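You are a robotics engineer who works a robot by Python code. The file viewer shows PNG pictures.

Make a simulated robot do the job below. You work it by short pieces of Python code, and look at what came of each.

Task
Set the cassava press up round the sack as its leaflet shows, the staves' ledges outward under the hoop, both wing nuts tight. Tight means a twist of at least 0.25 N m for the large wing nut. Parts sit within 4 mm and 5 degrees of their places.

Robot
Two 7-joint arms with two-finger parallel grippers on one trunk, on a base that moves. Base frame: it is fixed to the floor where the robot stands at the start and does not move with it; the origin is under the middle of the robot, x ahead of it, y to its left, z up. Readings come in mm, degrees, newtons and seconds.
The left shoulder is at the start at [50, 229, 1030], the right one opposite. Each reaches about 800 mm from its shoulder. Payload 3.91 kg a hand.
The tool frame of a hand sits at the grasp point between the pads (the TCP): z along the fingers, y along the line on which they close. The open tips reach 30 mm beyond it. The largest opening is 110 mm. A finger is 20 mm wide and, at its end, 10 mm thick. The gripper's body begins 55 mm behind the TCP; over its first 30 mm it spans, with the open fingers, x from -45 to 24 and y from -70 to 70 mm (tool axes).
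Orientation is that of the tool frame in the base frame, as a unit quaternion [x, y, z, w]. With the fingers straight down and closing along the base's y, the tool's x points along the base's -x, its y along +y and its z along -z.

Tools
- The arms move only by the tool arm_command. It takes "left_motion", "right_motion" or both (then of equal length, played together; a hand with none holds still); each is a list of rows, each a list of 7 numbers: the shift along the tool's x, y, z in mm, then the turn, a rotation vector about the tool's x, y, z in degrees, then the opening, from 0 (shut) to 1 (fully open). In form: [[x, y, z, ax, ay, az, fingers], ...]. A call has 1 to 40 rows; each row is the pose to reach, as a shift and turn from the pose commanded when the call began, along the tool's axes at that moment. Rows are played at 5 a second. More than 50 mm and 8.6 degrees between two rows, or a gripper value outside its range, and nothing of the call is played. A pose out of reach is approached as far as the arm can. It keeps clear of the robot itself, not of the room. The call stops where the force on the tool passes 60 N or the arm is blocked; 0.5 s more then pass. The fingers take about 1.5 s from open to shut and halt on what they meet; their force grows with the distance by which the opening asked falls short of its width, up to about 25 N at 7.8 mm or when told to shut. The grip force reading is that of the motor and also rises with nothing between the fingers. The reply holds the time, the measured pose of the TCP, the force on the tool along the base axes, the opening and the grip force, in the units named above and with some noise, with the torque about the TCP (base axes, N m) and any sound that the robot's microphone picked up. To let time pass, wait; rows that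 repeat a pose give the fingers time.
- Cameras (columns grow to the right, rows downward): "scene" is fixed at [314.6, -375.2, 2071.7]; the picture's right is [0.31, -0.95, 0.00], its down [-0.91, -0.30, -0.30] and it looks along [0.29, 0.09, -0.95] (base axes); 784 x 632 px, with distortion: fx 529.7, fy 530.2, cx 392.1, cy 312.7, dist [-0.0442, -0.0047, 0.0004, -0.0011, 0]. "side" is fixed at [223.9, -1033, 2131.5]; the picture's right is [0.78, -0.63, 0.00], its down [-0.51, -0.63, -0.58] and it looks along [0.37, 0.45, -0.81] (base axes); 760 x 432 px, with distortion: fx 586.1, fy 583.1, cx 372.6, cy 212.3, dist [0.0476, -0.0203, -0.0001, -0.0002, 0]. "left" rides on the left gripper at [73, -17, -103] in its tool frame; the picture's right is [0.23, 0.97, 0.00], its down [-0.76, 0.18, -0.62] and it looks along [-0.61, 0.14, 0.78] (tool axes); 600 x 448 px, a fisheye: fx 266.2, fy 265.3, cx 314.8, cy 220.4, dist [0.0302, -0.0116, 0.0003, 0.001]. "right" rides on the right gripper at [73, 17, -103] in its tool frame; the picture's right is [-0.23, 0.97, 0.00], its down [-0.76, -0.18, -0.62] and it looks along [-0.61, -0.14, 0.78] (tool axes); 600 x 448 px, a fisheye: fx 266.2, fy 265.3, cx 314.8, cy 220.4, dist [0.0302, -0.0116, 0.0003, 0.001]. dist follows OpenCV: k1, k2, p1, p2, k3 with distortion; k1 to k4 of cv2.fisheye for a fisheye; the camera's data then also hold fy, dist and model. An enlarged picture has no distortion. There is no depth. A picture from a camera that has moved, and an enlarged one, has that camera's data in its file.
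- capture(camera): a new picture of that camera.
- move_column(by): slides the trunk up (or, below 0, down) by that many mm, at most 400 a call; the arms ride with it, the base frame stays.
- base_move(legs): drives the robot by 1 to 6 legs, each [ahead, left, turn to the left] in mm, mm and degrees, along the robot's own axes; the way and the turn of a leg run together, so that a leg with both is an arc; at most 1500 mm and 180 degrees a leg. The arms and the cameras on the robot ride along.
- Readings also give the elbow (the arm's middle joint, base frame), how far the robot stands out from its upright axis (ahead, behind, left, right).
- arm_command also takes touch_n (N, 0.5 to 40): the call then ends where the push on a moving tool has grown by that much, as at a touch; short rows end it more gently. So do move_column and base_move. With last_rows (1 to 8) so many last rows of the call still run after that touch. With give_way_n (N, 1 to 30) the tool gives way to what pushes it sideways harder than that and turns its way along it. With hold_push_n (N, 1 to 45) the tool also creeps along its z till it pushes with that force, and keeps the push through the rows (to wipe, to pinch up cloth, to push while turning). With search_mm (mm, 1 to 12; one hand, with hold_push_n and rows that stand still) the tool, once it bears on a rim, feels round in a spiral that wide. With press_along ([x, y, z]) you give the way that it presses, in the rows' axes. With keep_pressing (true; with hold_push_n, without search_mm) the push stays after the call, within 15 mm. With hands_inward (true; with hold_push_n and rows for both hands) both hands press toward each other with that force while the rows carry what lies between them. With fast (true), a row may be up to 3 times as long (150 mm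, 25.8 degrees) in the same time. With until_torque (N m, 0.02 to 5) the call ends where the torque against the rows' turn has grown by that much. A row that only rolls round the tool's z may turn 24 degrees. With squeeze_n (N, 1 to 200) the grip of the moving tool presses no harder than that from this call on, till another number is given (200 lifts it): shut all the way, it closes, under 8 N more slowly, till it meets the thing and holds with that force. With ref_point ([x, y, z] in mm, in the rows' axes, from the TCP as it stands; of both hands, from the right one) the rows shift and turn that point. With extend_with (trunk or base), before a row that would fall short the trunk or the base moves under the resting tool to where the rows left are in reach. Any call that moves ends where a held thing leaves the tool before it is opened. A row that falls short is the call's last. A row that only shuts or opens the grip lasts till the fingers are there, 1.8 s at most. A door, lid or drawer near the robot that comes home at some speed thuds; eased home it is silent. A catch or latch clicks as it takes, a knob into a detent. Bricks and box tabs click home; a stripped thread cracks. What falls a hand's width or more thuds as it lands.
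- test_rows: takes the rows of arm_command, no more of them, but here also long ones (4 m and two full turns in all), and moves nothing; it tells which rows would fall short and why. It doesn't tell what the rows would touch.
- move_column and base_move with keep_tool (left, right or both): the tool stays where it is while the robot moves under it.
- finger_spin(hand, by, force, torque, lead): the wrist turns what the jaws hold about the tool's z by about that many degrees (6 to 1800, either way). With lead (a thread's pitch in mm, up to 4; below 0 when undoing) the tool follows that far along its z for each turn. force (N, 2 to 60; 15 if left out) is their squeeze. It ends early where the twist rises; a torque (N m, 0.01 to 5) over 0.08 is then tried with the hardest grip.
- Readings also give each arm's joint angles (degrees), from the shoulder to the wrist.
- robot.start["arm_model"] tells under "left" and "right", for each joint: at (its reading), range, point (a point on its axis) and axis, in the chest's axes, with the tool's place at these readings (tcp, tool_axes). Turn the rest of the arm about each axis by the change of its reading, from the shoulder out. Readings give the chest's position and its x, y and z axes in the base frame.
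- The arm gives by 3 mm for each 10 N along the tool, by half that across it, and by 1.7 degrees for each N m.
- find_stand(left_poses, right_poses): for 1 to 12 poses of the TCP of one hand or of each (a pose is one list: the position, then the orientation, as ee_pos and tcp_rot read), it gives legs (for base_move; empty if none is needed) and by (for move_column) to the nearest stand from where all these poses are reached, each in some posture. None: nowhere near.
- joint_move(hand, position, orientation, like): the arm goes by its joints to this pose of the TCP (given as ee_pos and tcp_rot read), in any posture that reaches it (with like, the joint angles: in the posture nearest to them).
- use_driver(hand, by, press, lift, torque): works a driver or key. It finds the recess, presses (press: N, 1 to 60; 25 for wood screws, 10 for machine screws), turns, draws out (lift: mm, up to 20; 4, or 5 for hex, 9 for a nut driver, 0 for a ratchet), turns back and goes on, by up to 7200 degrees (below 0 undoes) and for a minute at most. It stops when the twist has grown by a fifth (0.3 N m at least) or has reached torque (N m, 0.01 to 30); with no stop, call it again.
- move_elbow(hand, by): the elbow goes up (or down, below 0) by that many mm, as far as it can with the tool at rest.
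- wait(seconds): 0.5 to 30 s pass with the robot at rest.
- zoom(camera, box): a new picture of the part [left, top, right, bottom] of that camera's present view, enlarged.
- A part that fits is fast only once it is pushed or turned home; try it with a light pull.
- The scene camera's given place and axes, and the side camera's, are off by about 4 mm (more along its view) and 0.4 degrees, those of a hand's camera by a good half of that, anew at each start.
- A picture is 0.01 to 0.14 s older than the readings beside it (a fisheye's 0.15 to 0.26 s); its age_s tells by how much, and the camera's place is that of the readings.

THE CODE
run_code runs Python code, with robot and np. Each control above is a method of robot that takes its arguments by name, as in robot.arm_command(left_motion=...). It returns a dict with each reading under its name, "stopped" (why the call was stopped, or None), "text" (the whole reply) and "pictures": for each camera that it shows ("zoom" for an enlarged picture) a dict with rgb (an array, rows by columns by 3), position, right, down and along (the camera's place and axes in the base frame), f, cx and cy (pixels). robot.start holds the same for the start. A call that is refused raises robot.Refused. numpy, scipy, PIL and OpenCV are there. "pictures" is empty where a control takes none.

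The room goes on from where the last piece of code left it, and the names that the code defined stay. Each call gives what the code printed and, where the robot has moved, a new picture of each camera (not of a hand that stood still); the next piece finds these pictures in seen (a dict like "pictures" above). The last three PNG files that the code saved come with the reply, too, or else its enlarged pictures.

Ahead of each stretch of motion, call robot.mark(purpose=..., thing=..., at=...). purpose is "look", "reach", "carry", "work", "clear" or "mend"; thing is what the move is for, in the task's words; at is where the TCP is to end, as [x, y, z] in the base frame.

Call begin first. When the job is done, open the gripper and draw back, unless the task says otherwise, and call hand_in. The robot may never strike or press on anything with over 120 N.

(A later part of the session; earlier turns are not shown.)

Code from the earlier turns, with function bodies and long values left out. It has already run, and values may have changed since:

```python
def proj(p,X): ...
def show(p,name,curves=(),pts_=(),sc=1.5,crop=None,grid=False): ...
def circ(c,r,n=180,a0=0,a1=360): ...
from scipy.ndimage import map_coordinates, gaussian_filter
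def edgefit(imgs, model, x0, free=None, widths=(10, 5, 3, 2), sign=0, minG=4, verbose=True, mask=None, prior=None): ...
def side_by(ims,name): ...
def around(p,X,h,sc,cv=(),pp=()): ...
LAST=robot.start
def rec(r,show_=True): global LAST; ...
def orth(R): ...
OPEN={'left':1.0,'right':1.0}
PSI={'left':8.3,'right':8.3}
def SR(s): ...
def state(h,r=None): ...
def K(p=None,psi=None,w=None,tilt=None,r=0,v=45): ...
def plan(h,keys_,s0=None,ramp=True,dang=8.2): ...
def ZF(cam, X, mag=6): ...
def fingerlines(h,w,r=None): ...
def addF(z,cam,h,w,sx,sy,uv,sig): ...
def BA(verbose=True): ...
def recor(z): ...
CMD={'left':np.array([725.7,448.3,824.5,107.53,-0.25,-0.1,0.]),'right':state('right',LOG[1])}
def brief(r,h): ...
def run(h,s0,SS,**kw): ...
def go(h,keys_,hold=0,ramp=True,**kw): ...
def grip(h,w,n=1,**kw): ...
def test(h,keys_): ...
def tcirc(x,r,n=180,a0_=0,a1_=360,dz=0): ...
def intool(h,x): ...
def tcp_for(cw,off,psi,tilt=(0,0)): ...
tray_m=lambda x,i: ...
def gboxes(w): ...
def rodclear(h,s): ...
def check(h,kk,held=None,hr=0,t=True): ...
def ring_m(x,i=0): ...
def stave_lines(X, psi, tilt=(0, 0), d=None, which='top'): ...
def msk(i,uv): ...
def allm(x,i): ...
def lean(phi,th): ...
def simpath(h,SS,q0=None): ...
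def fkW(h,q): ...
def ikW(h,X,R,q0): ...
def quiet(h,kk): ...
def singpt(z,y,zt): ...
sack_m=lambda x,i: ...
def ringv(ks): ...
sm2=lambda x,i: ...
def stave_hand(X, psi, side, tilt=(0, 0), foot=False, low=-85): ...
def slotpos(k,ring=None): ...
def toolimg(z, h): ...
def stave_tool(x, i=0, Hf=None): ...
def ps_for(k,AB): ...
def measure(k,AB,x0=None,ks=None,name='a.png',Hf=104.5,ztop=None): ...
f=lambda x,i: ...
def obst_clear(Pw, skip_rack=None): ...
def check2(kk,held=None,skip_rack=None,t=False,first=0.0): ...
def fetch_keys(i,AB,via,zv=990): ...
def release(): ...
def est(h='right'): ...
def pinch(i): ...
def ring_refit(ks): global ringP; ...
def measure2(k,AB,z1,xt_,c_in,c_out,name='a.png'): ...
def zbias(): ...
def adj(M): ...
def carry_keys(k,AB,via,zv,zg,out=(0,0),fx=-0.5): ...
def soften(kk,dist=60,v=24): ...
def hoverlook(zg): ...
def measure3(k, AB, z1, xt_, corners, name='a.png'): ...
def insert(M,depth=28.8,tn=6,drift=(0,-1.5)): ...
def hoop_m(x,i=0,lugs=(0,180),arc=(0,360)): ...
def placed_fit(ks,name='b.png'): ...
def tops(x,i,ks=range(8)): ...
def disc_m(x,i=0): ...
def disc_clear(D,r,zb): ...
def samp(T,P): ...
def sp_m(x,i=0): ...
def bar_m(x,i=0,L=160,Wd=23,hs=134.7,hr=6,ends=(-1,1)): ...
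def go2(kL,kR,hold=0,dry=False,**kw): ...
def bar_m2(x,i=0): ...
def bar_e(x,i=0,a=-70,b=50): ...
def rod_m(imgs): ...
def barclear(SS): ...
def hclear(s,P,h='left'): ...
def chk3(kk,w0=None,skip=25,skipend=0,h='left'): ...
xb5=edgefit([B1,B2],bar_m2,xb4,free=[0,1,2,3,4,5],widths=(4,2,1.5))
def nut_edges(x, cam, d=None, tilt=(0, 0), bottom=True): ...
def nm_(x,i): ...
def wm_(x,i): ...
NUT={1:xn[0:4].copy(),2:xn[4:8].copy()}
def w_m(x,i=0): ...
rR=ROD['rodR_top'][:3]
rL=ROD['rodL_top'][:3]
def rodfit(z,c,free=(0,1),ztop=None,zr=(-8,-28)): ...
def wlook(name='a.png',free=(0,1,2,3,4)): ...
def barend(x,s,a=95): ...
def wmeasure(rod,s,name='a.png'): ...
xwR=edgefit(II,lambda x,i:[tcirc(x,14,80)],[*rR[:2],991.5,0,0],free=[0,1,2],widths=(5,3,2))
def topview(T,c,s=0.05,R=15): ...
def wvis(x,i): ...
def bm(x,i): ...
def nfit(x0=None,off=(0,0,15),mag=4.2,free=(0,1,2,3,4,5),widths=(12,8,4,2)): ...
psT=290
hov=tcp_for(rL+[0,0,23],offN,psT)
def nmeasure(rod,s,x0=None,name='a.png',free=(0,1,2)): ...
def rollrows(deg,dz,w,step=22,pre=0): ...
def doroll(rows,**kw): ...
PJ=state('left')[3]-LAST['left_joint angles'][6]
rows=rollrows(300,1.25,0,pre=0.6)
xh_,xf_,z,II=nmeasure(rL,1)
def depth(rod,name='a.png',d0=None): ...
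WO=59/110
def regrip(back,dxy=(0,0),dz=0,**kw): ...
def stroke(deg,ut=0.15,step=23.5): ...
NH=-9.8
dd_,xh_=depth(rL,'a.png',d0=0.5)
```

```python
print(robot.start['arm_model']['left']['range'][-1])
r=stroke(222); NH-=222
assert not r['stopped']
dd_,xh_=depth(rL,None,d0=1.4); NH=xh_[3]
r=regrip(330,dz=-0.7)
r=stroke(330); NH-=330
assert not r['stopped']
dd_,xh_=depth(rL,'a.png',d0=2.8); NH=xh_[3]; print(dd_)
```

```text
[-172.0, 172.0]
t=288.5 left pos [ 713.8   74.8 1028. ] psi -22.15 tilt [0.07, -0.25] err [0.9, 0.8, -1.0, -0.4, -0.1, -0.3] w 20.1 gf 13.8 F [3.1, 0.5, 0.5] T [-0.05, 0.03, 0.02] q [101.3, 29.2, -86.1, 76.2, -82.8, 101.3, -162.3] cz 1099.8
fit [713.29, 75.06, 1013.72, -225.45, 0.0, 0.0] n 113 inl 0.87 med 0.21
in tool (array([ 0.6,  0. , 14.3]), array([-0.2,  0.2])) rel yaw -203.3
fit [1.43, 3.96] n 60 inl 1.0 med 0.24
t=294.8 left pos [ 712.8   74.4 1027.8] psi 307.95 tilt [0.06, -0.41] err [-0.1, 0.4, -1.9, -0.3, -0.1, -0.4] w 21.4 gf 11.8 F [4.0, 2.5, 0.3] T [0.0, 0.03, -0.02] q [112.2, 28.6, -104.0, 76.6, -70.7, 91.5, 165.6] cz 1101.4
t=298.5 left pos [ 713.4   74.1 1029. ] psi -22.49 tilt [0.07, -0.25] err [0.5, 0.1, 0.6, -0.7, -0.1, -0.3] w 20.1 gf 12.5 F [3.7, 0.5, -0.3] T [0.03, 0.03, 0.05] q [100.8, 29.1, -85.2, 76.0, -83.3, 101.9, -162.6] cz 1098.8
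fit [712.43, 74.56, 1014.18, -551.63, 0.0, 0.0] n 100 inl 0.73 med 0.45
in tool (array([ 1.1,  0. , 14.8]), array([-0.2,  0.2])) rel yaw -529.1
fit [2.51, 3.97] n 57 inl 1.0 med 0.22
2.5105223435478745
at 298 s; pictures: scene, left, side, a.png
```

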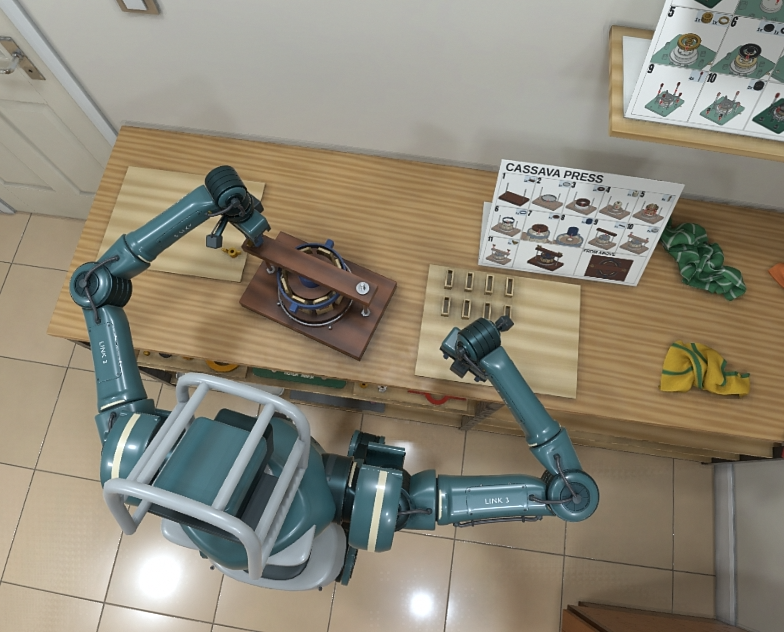

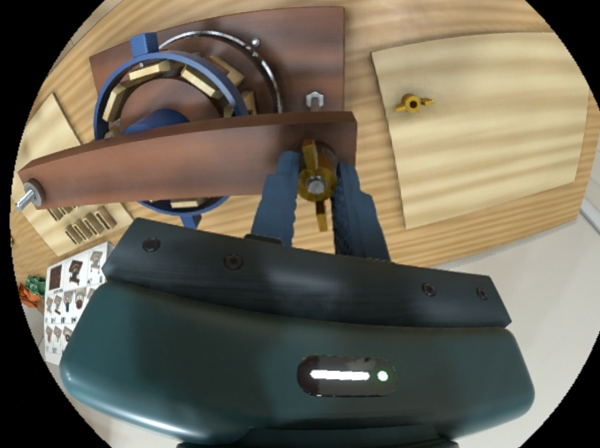

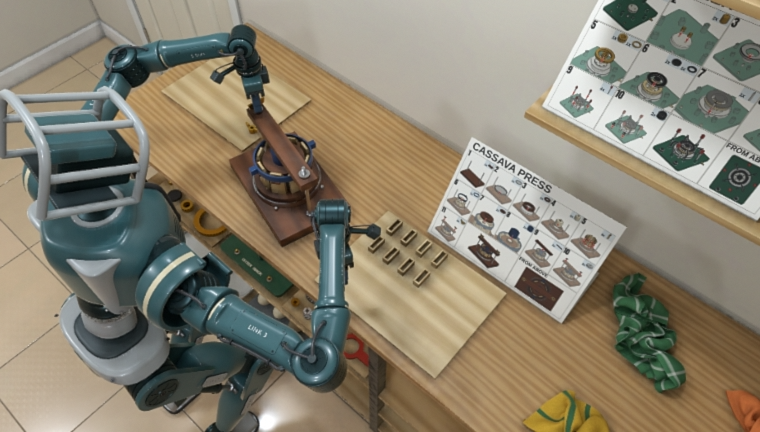

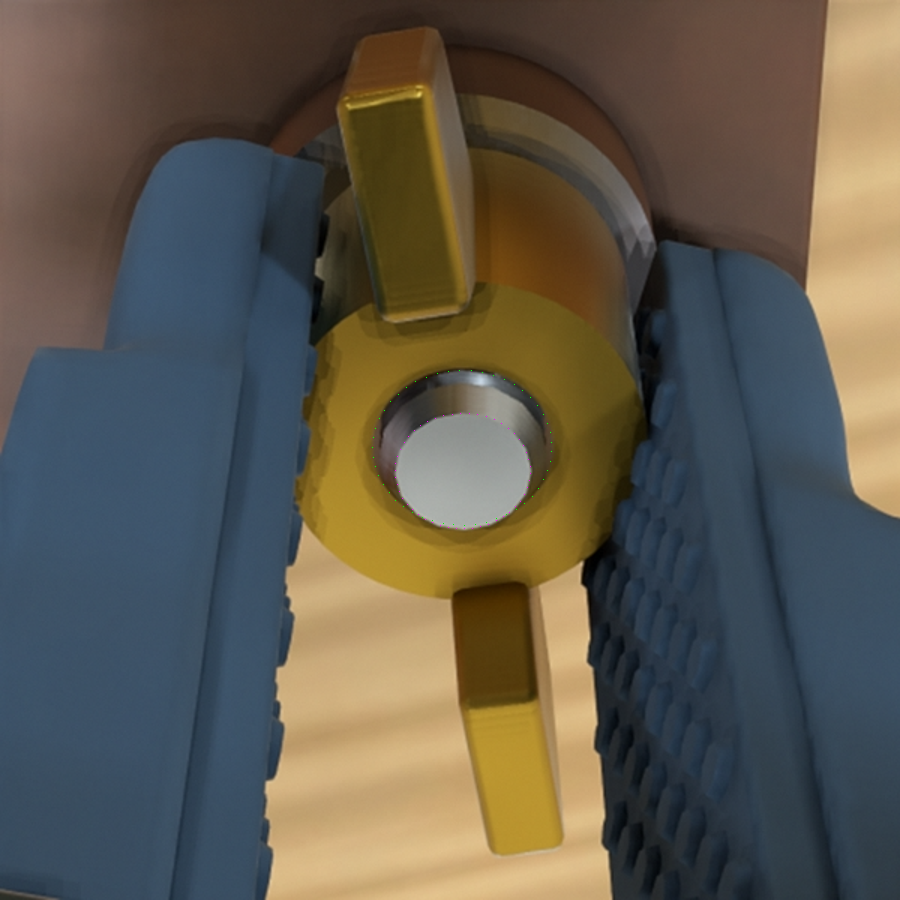

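```python
def nyaw(rod,d0,guess=None,span=40):
    z=ZF('left',rod-[0,0,3],4.2); c=np.r_[rod[:2],rod[2]-d0]
    x=edgefit([z],lambda x,i:[circ(x[:3],5.35,50),circ(x[:3],11,60)],c,free=[0,1],widths=(14,8,4,2),minG=3,verbose=False)
    g=gaussian_filter(z['rgb'].astype(float),(1.2,1.2,0)); G=np.sqrt((np.gradient(g,axis=0)**2+np.gradient(g,axis=1)**2).sum(2))
    ps=state('left')[3]; ys=np.arange(ps-50,ps+50,0.5); sc=[]
    for y in ys:
        E=nut_edges(np.r_[x,y],z['position'],bottom=False); uv=proj(z,np.vstack([E[i] for i in(3,4,5,6,8,9,10,11)]))
        sc.append(np.minimum(map_coordinates(G,[uv[:,1],uv[:,0]],order=1),12).mean())
    y=ys[int(np.argmax(sc))]; return y,y-ps,x
def depth(rod,name='a.png',d0=0):
    y,rel,c=nyaw(rod,d0); z=ZF('left',rod,6)
    x=edgefit([z],lambda x,i:[circ(x[:3],11,40,y+20,y+160),circ(x[:3],11,40,y+200,y+340),circ(x[:3],5.35,40,y+180-90-rel,y+180+90-rel)],c,free=[0,1],widths=(6,3,2),minG=2,verbose=False)
    b=edgefit([z],lambda q,i:[circ(np.r_[x[:2],x[2]+q[0]],q[1],60)],[d0,3.95],widths=(8,4,2),minG=4,verbose=False)
    if name: show(z,name,nut_edges(np.r_[x,y],z['position'])+[circ(np.r_[x[:2],x[2]+b[0]],b[1],60)],sc=1.4)
    print('tip above hub',np.round(b,2),'rel yaw',rel,'heading',round(y%180,1),'nut in tool',np.round(intool('left',np.r_[x,0,0])[0],1)); return b[0],y,rel
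dd_,NH,rel=depth(rL,'a.png',d0=2.6)
def regrip(back,dw=(0,0,0),**kw):
    d=SR(CMD['left']).T@np.array(dw,float); rr=rollrows(-back,0,WO,step=23.5)
    for q in rr: f=q[5]/rr[-1][5]; q[:3]=[round(float(t*f),3) for t in d]
    rows=[[0,0,0,0,0,0,WO]]+rr+[rr[-1][:6]+[0]]
    t=robot.test_rows(left_motion=rows)['text']; assert 'every row' in t,t
    return doroll(rows,**kw)
print('back',180+rel+30)
```

```text
tip above hub [2.9 4. ] rel yaw 22.999999999999996 heading 0.5 nut in tool [ 0.4  0.3 16.3]
back 233.0
at 298 s; pictures: a.png
```

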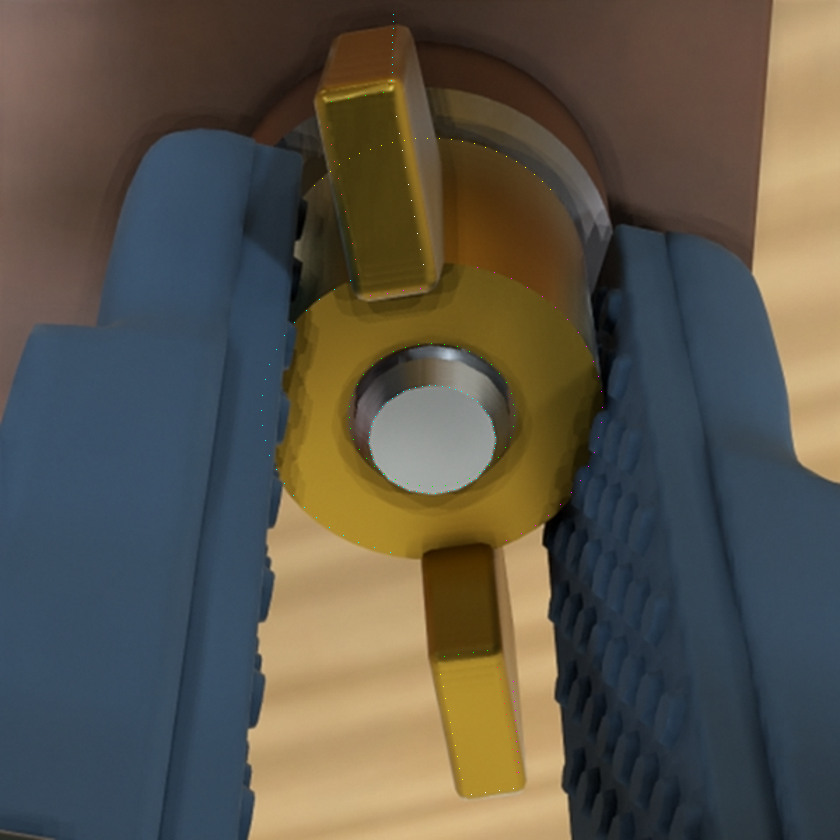

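```python
r=regrip(228,dw=(0.5,0.1,0),squeeze_n=200)
r=stroke(226); assert not r['stopped']
dd_,NH,rel=depth(rL,None,d0=3.7)
back=min(330,360+rel); print('back',back)
r=regrip(back)
r=stroke(240,ut=0.12)
dd_,NH,rel=depth(rL,'a.png',d0=4.7)
B1=ZF('scene',[695.7,-60,984],3.5);B2=ZF('side',[695.7,-60,984],4)
xb6=edgefit([B1,B2],bar_m2,xb5,free=[0,1,2,3,4,5],widths=(4,2,1.5))
```

```text
t=302.6 left pos [ 713.8   73.8 1028.5] psi 205.88 tilt [0.03, -0.11] err [0.4, -0.3, 0.1, -0.3, -0.1, -0.1] w 19.7 gf 25.2 F [0.9, 0.6, 2.5] T [0.02, -0.02, -0.02] q [108.0, 29.1, -97.0, 76.2, -75.5, 95.5, 64.5] cz 1099.0
t=305.2 left pos [ 713.5   73.9 1027.8] psi -20.04 tilt [0.07, -0.25] err [0.1, -0.2, 0.4, -0.2, -0.1, -0.3] w 19.6 gf 25.1 F [0.7, -0.7, -0.5] T [0.04, -0.02, 0.04] q [101.1, 29.4, -85.9, 76.3, -82.8, 101.3, -160.4] cz 1099.1
tip above hub [3.7 4. ] rel yaw -24.5 heading 135.5 nut in tool [-0.2  0.1 16.2]
back 330
t=310.4 left pos [ 713.5   73.9 1027.8] psi 309.84 tilt [0.21, -0.1] err [0.1, -0.2, 0.4, -0.4, 0.0, -0.1] w 20.8 gf 24.7 F [-0.1, -1.0, -0.8] T [-0.04, 0.02, -0.06] q [112.0, 28.4, -104.0, 76.2, -70.8, 91.7, 167.4] cz 1100.3
t=313.3 left pos [ 713.6   74.1 1027. ] psi 70.05 tilt [0.13, -0.19] err [0.2, -0.0, 0.6, -0.2, -0.0, -0.2] w 20.8 gf 25.7 F [-0.6, -0.4, 0.2] T [-0.06, -0.02, 0.03] q [102.8, 29.4, -89.2, 76.4, -81.0, 99.5, -70.5] cz 1100.6
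tip above hub [4.8 4. ] rel yaw 7.0 heading 77.0 nut in tool [-0.3  0.2 16.4]
fit [695.86, -59.95, 982.72, -0.04, 0.43, 82.85, 159.61, 23.89, 134.68] n 316 inl 0.94 med 0.24
at 313 s; pictures: scene, left, side, a.png
```

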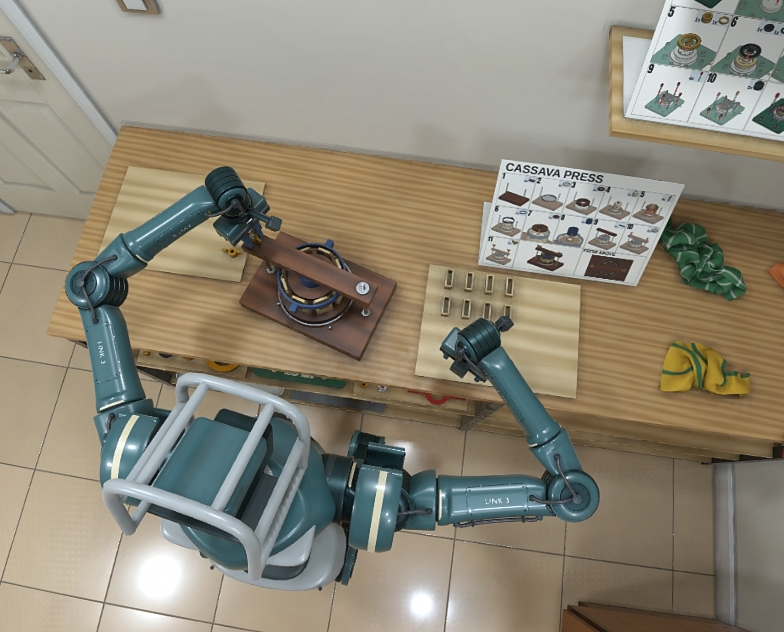

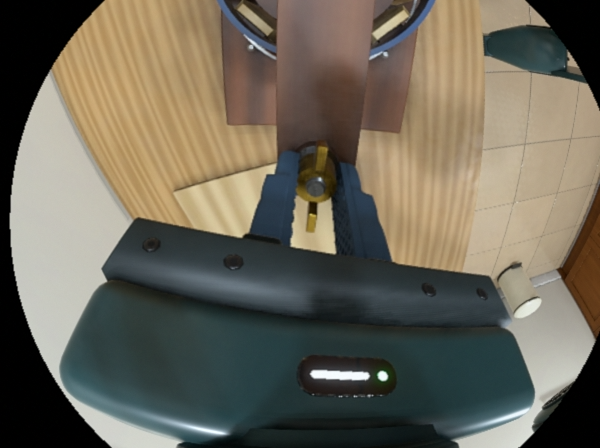

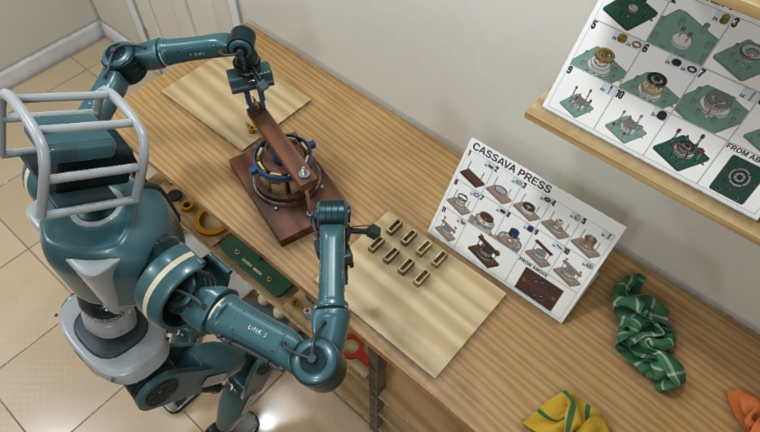

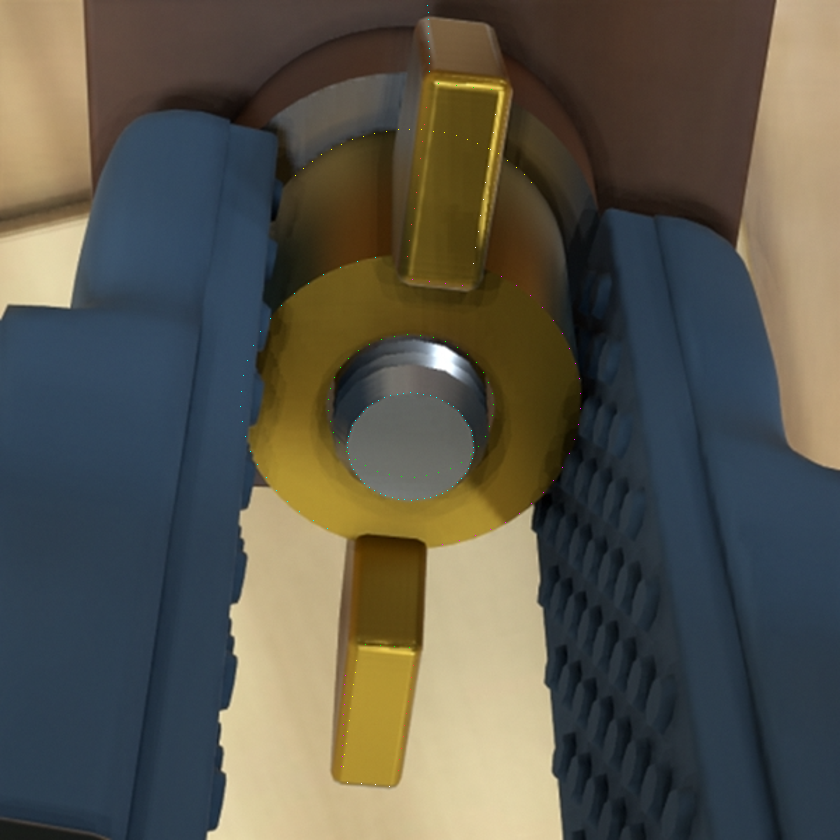

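```python
r=stroke(88,ut=0.12,step=15)
print(r['text'][-300:])
dd_,NH,rel=depth(rL,'a.png',d0=5.1)
II=[ZF('scene',rR),ZF('side',rR)]
x=edgefit(II,lambda x,i:[tcirc(x,14,80)],xwR,free=[0,1,2],widths=(5,3,2)); print(x-xwR)
```

```text
t=315.2 left pos [ 713.6   74.1 1026.6] psi -17.83 tilt [-0.02, -0.11] err [0.2, -0.0, 0.6, -0.0, -0.2, -0.1] w 20.8 gf 25.0 F [-0.1, -0.5, 0.3] T [0.06, -0.01, 0.0] q [100.1, 29.3, -84.7, 76.4, -83.9, 101.8, -158.1] cz 1100.6
 about the tool's z of: [10.0, -330.0]
trunk travel left (down, up): [-320.0, 183.0]
robot x, y, heading: [204.5, -155.4, 8.4]
stands out: [584.0, 295.0, 429.0, 596.0]
chest position: [204.9, -159.5, 1100.6]
chest axes: [[0.9895, 0.1442, 0.0], [-0.1442, 0.9895, 0.0], [0.0, 0.0, 1.0]]
stops so far: 1
tip above hub [5.1 4. ] rel yaw 6.5000000000000036 heading 168.7 nut in tool [-0.3  0.2 16.4]
fit [679.06, -193.97, 992.06, 0.0, 0.0] n 154 inl 0.98 med 0.02
[-0.  0.  0.  0.  0.]
at 315 s; pictures: scene, left, side, a.png
```

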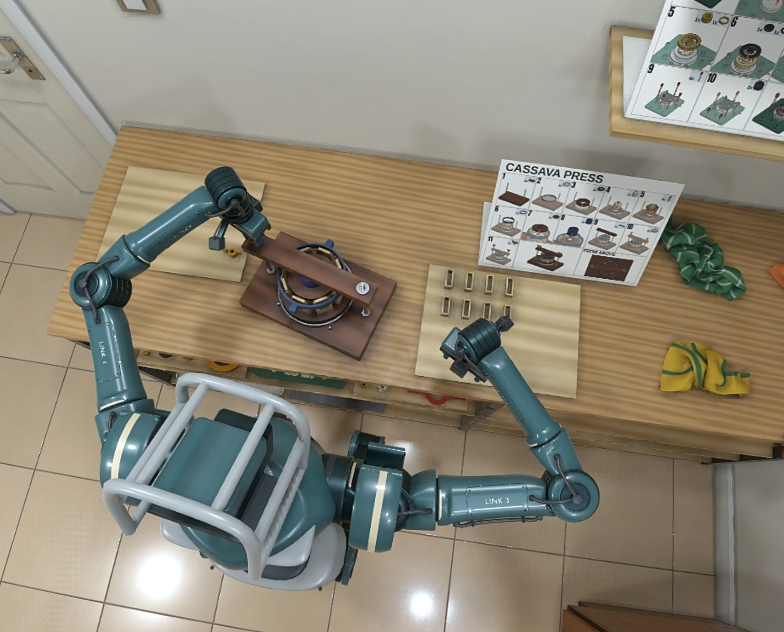

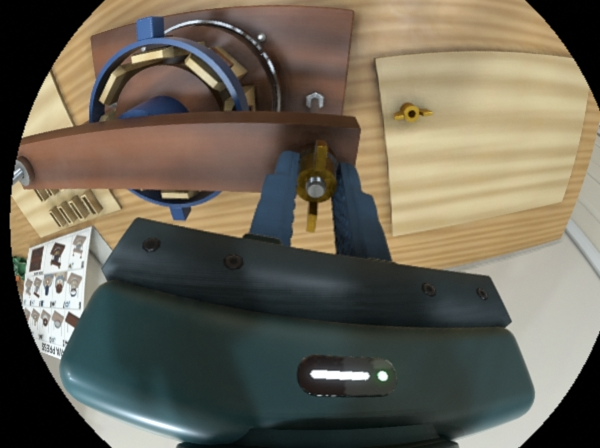

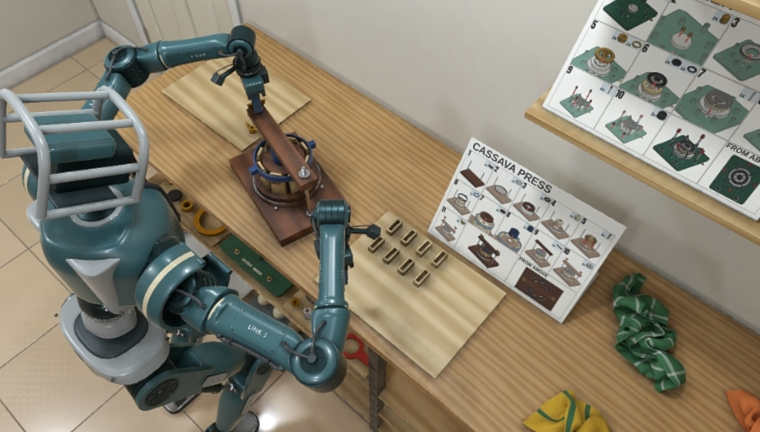

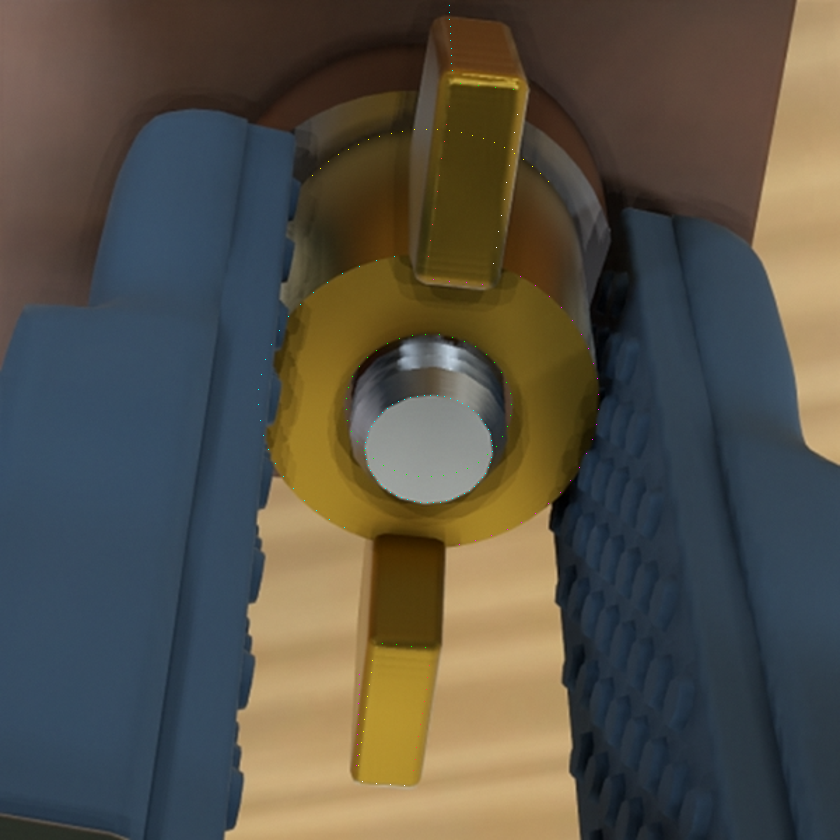

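```python
_plan=plan
def plan(h,keys_,s0=None,ramp=True,dang=None): return _plan(h,keys_,s0,ramp,dang or DANG)
DANG=21
s=state('left'); print(CMD['left'],s); CMD['left'][4:6]=s[4:6]
p=CMD['left'][:3].copy(); gN=np.array([*NUT[1][:2],820.8]); psN=279.7
kk=[K(p+[0,0,40],psi=-5,r=12,v=25),K([733,188,1066],psi=150,w=38,r=50),K(gN+[0,0,75],psi=psN,w=36,r=25),K(gN+[0,0,30],v=25)]
assert chk3(kk,w0=44,skip=15)
robot.mark(purpose='clear',thing='wing nut',at=list(p+[0,0,40]))
r=grip('left',44)
robot.mark(purpose='reach',thing='wing nut',at=list(gN))
try:
    r=go('left',kk,hold=2)
except robot.Refused as e: print('refused',e)
zn=ZF('left',NUT[1][:3],4)
xn2=edgefit([zn],lambda x,i:nut_edges(x,zn['position'],bottom=False),NUT[1],widths=(14,8,4,2),minG=3); print(intool('left',np.r_[xn2[:3],0,0]),est('left'))
II=[ZF('scene',rL),ZF('side',rL)]
xnL=edgefit(II,lambda x,i:nut_edges(x,II[i]['position']),[*rL[:2],1010.2,168.7],widths=(5,3,2))
side_by([show(zn,None,nut_edges(xn2,zn['position'])+fingerlines('left',36),sc=1.2)]+[around(T,rL-[0,0,15],90,3.3,nut_edges(xnL,T['position'])) for T in II],'a.png')
```

```text
[ 713.4   74.1 1026.   -17.8    0.2    0.     0. ] [ 713.6   74.1 1026.6  -17.8   -0.    -0.1    0. ]
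bar 46.0 box 2 [734. 196. 856. 280.] | rod 20.5 box 4 [ 717.   96. 1066.   25.] | hoop 110.1 box 4 [ 716.   92. 1066.   19.] | 18 every row is in reach
t=315.9 left pos [ 713.6   74.1 1026.6] psi -17.95 tilt [0.1, -0.13] err [0.2, -0.0, 0.6, -0.1, 0.1, -0.0] w 44.1 gf 0.0 F [-0.4, -1.3, -0.3] T [0.0, 0.0, -0.04] q [100.1, 29.3, -84.7, 76.4, -83.9, 101.8, -158.2] cz 1100.6
refused row 2 steps farther than a row can; nothing moved
fit [734.71, 196.77, 805.44, 98.96] n 162 inl 0.92 med 0.22
(array([ 18.1, 122.7, 221.4]), array([-0.1,  0.1])) [ 713.3   74.3 1026.3]
fit [713.11, 73.4, 1009.98, 168.97] n 190 inl 0.72 med 0.58
at 316 s; pictures: scene, left, side, a.png
```

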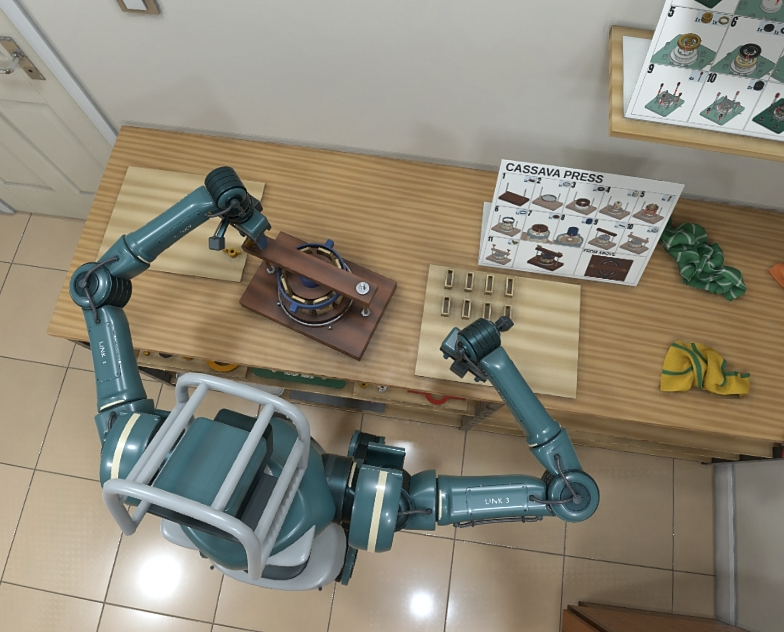

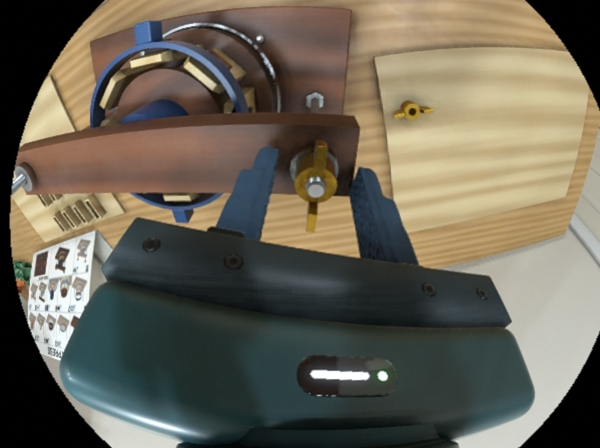

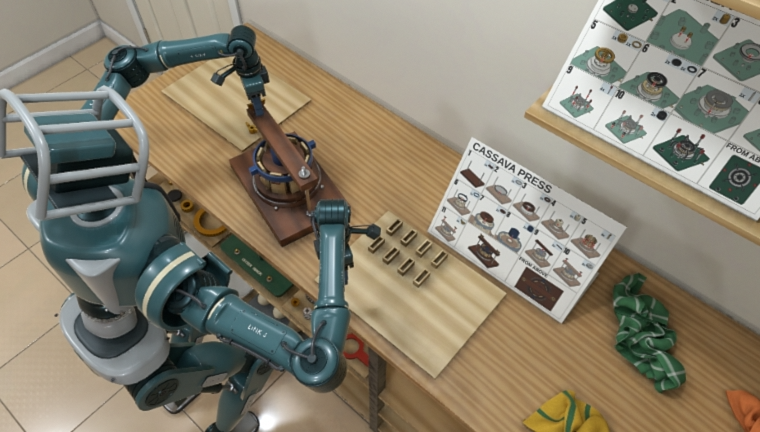

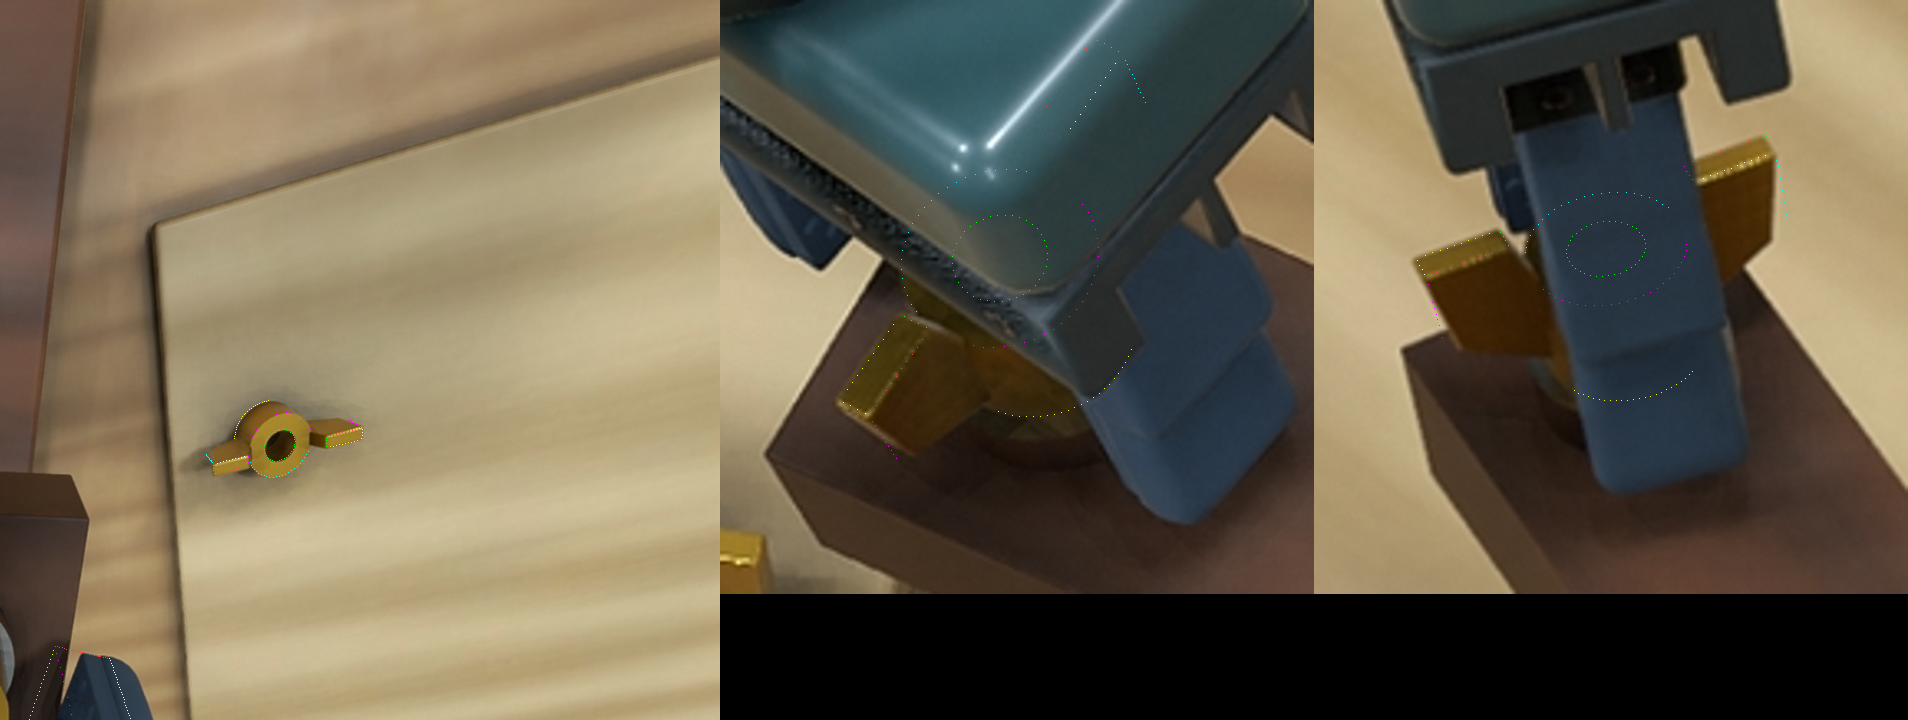

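```python
r=go('left',kk,hold=3,fast=True)
zn=ZF('left',NUT[1][:3],4)
xn2=edgefit([zn],lambda x,i:nut_edges(x,zn['position'],bottom=False),NUT[1],widths=(14,8,4,2),minG=3); print(intool('left',np.r_[xn2[:3],0,0]),est('left'))
II=[ZF('scene',rL),ZF('side',rL)]
xnL=edgefit(II,lambda x,i:nut_edges(x,II[i]['position']),[*rL[:2],1010.2,168.7],widths=(5,3,2))
side_by([show(zn,None,nut_edges(xn2,zn['position'])+fingerlines('left',36),sc=1.2)]+[around(T,rL-[0,0,15],90,3.3,nut_edges(xnL,T['position'])) for T in II],'a.png')
```

```text
t=320.2 left pos [734.  196.  852.2] psi 279.33 tilt [-0.09, 0.07] err [-0.3, 0.5, 1.4, -0.4, -0.1, 0.1] w 36.3 gf 0.1 F [0.3, 0.0, -0.4] T [0.0, 0.01, 0.01] q [90.7, 37.4, -102.7, 67.2, -84.5, 79.0, 120.3] cz 1098.6
fit [734.45, 196.25, 805.74, 99.42] n 158 inl 0.88 med 0.41
(array([ 0.2,  0.6, 46.5]), array([-0.1, -0.1])) [733.9 195.6 851.9]
fit [712.79, 73.52, 1010.39, 169.05] n 338 inl 0.76 med 0.26
at 320 s; pictures: scene, left, side, a.png
```

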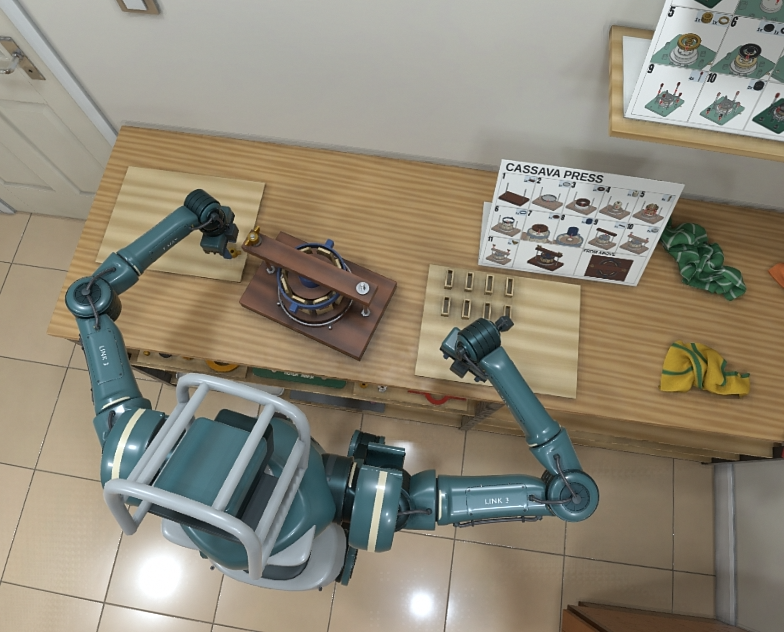

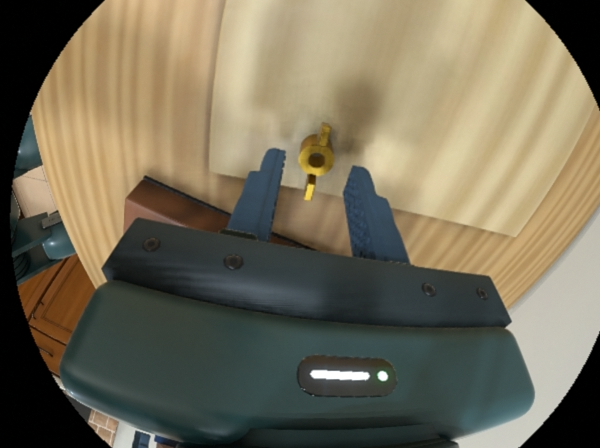

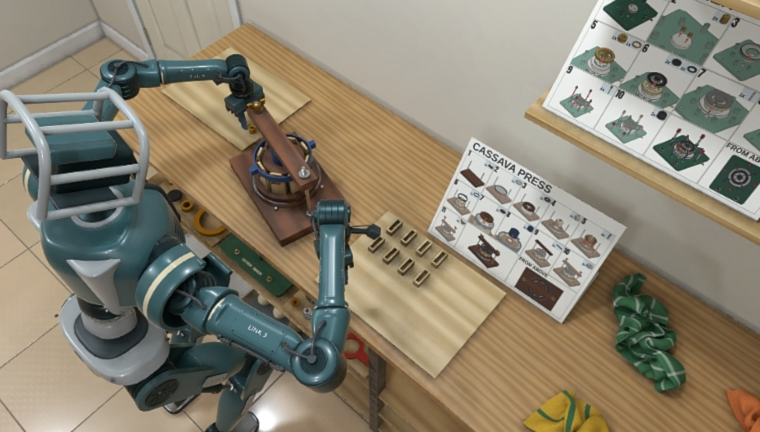

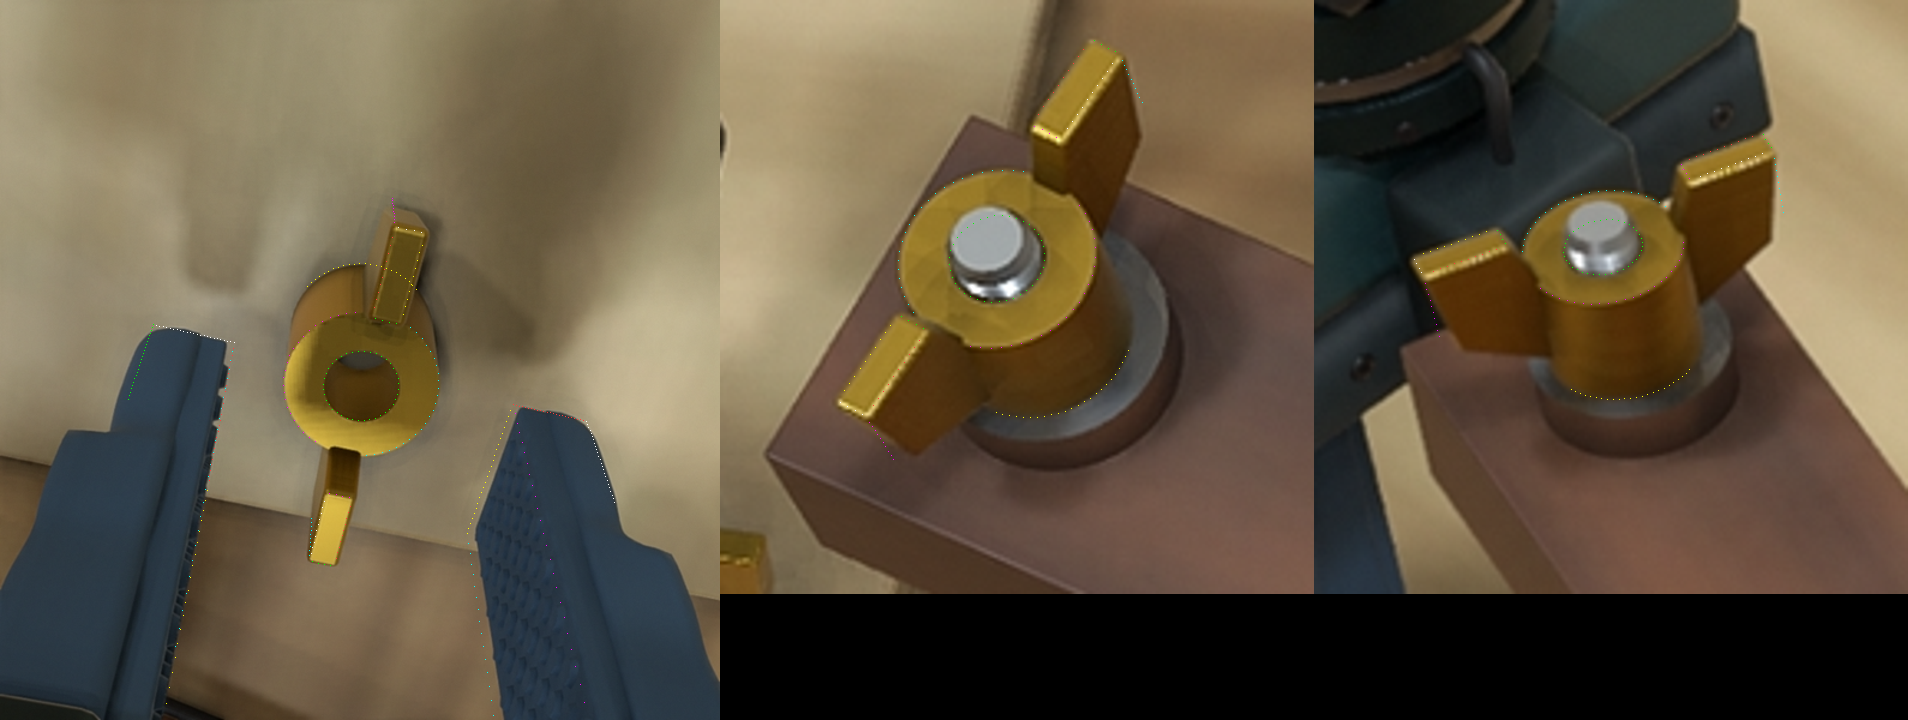

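```python
DANG=8.2
p=CMD['left'][:3].copy()
r=go('left',[K(p+[0.4,0.1,-31.2],w=31,v=13)])
r=grip('left',0,squeeze_n=14)
xa,za,ia=nfit(); ia.save('b.png'); offN=intool('left',np.r_[xa[:3],0,0])[0]
assert abs(r['left_width']-21.2)<0.35 and offN[2]<16.6
p=CMD['left'][:3].copy(); psT=285
hov=tcp_for(rR+[0,0,23],offN,psT); print(hov)
kk=[K(p+[0,0,14],v=10),K([728,190,1078],psi=281,r=75,v=32),K(hov+[0,0,25],psi=psT,r=20,v=38),K(hov,v=12)]
assert chk3(kk,skip=0,skipend=15)
robot.mark(purpose='carry',thing='wing nut',at=[rR[0],rR[1],1031.5])
r=go('left',kk,hold=2)
xh_,xf_,z,II=nmeasure(rR,-1)
```

```text
t=321.9 left pos [734.8 195.8 819.6] psi 279.49 tilt [-0.01, 0.16] err [0.1, 0.2, 0.0, -0.2, -0.0, 0.2] w 31.2 gf 0.0 F [-0.5, 0.4, -0.1] T [0.01, 0.01, 0.0] q [87.3, 36.2, -103.2, 64.9, -85.5, 75.9, 119.5] cz 1098.6
t=322.9 left pos [734.6 195.7 819.9] psi 279.49 tilt [-0.01, 0.16] err [-0.1, 0.1, 0.3, -0.2, -0.0, 0.2] w 21.6 gf 11.8 F [1.1, -0.1, -0.3] T [0.03, 0.01, 0.01] q [87.1, 36.0, -104.1, 64.6, -85.1, 74.9, 119.4] cz 1105.3
fit [734.44, 196.54, 805.91, 280.23, 0.2, 0.4] n 152 inl 0.89 med 0.22
in tool (array([ 0.9,  0. , 14. ]), array([-0.2,  0.2])) rel yaw 0.7
Traceback (most recent call last):
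  File "code158", line 6, in <module>
    assert abs(r['left_width']-21.2)<0.35 and offN[2]<16.6
           ^^^^^^^^^^^^^^^^^^^^^^^^^^^^^^^^^^^^^^^^^^^^^^^
AssertionError
at 323 s; pictures: scene, left, side, b.png
```

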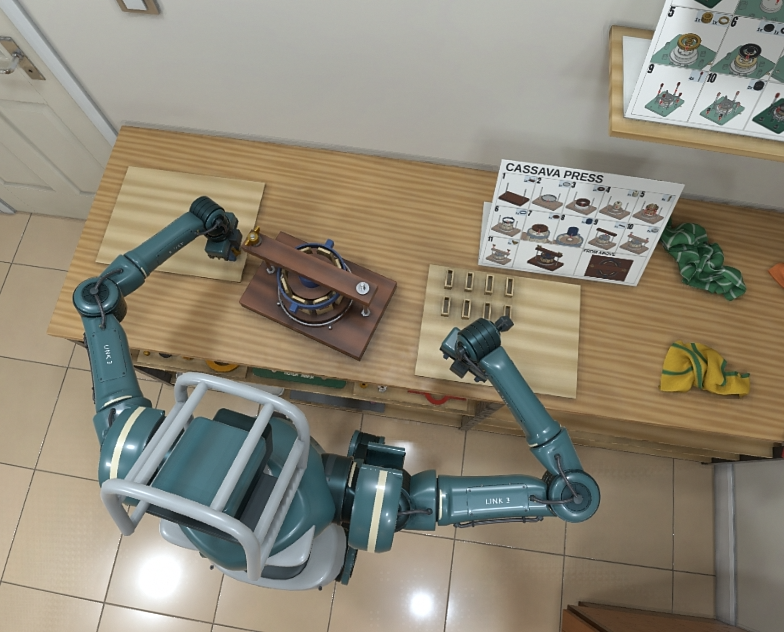

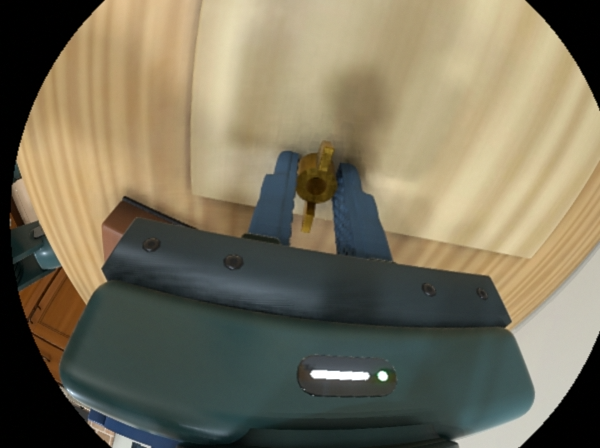

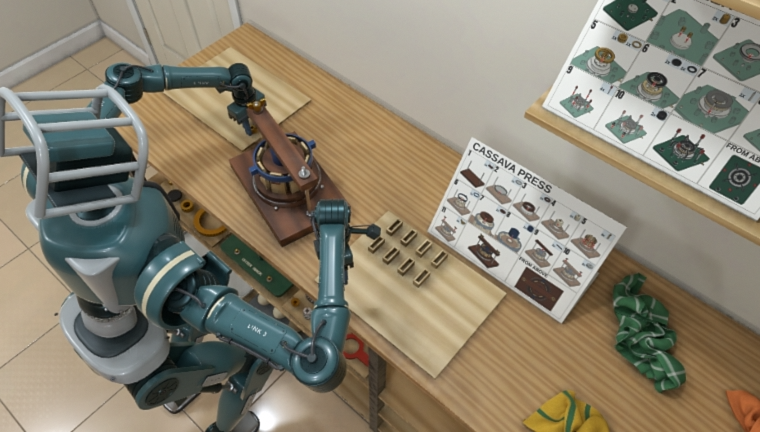

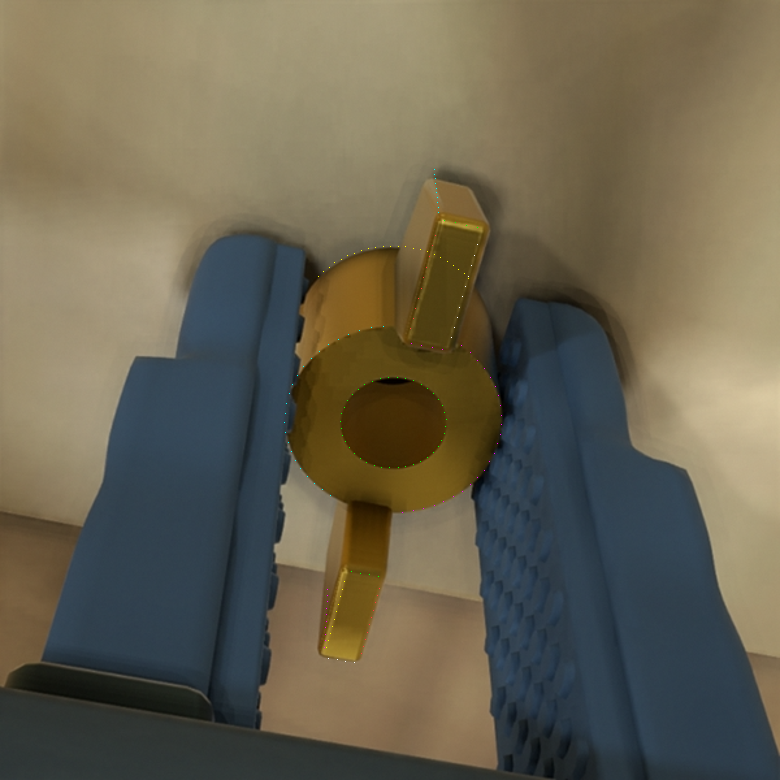

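```python
robot.mark(purpose='carry',thing='wing nut',at=[rR[0],rR[1],1031.5])
p=CMD['left'][:3].copy()
r=go('left',[K(p+[0,0,10],v=6)],ramp=False,hold=4)
xb_,zb_,ib=nfit(off=offN)
side_by([ia,ib],'a.png')
```

```text
t=324.2 left pos [735.3 195.5 829.2] psi 279.49 tilt [-0.01, 0.16] err [0.6, -0.1, -0.4, -0.2, -0.0, 0.2] w 21.1 gf 14.6 F [-0.1, 0.0, -0.4] T [-0.01, 0.01, -0.03] q [88.1, 36.4, -103.8, 65.2, -84.9, 75.9, 119.6] cz 1105.3
fit [735.03, 196.54, 815.59, 280.41, 1.29, 0.49] n 151 inl 0.89 med 0.32
in tool (array([ 1.1, -0.1, 13.6]), array([-1.3,  0.1])) rel yaw 0.9
at 324 s; pictures: scene, left, side, a.png
```

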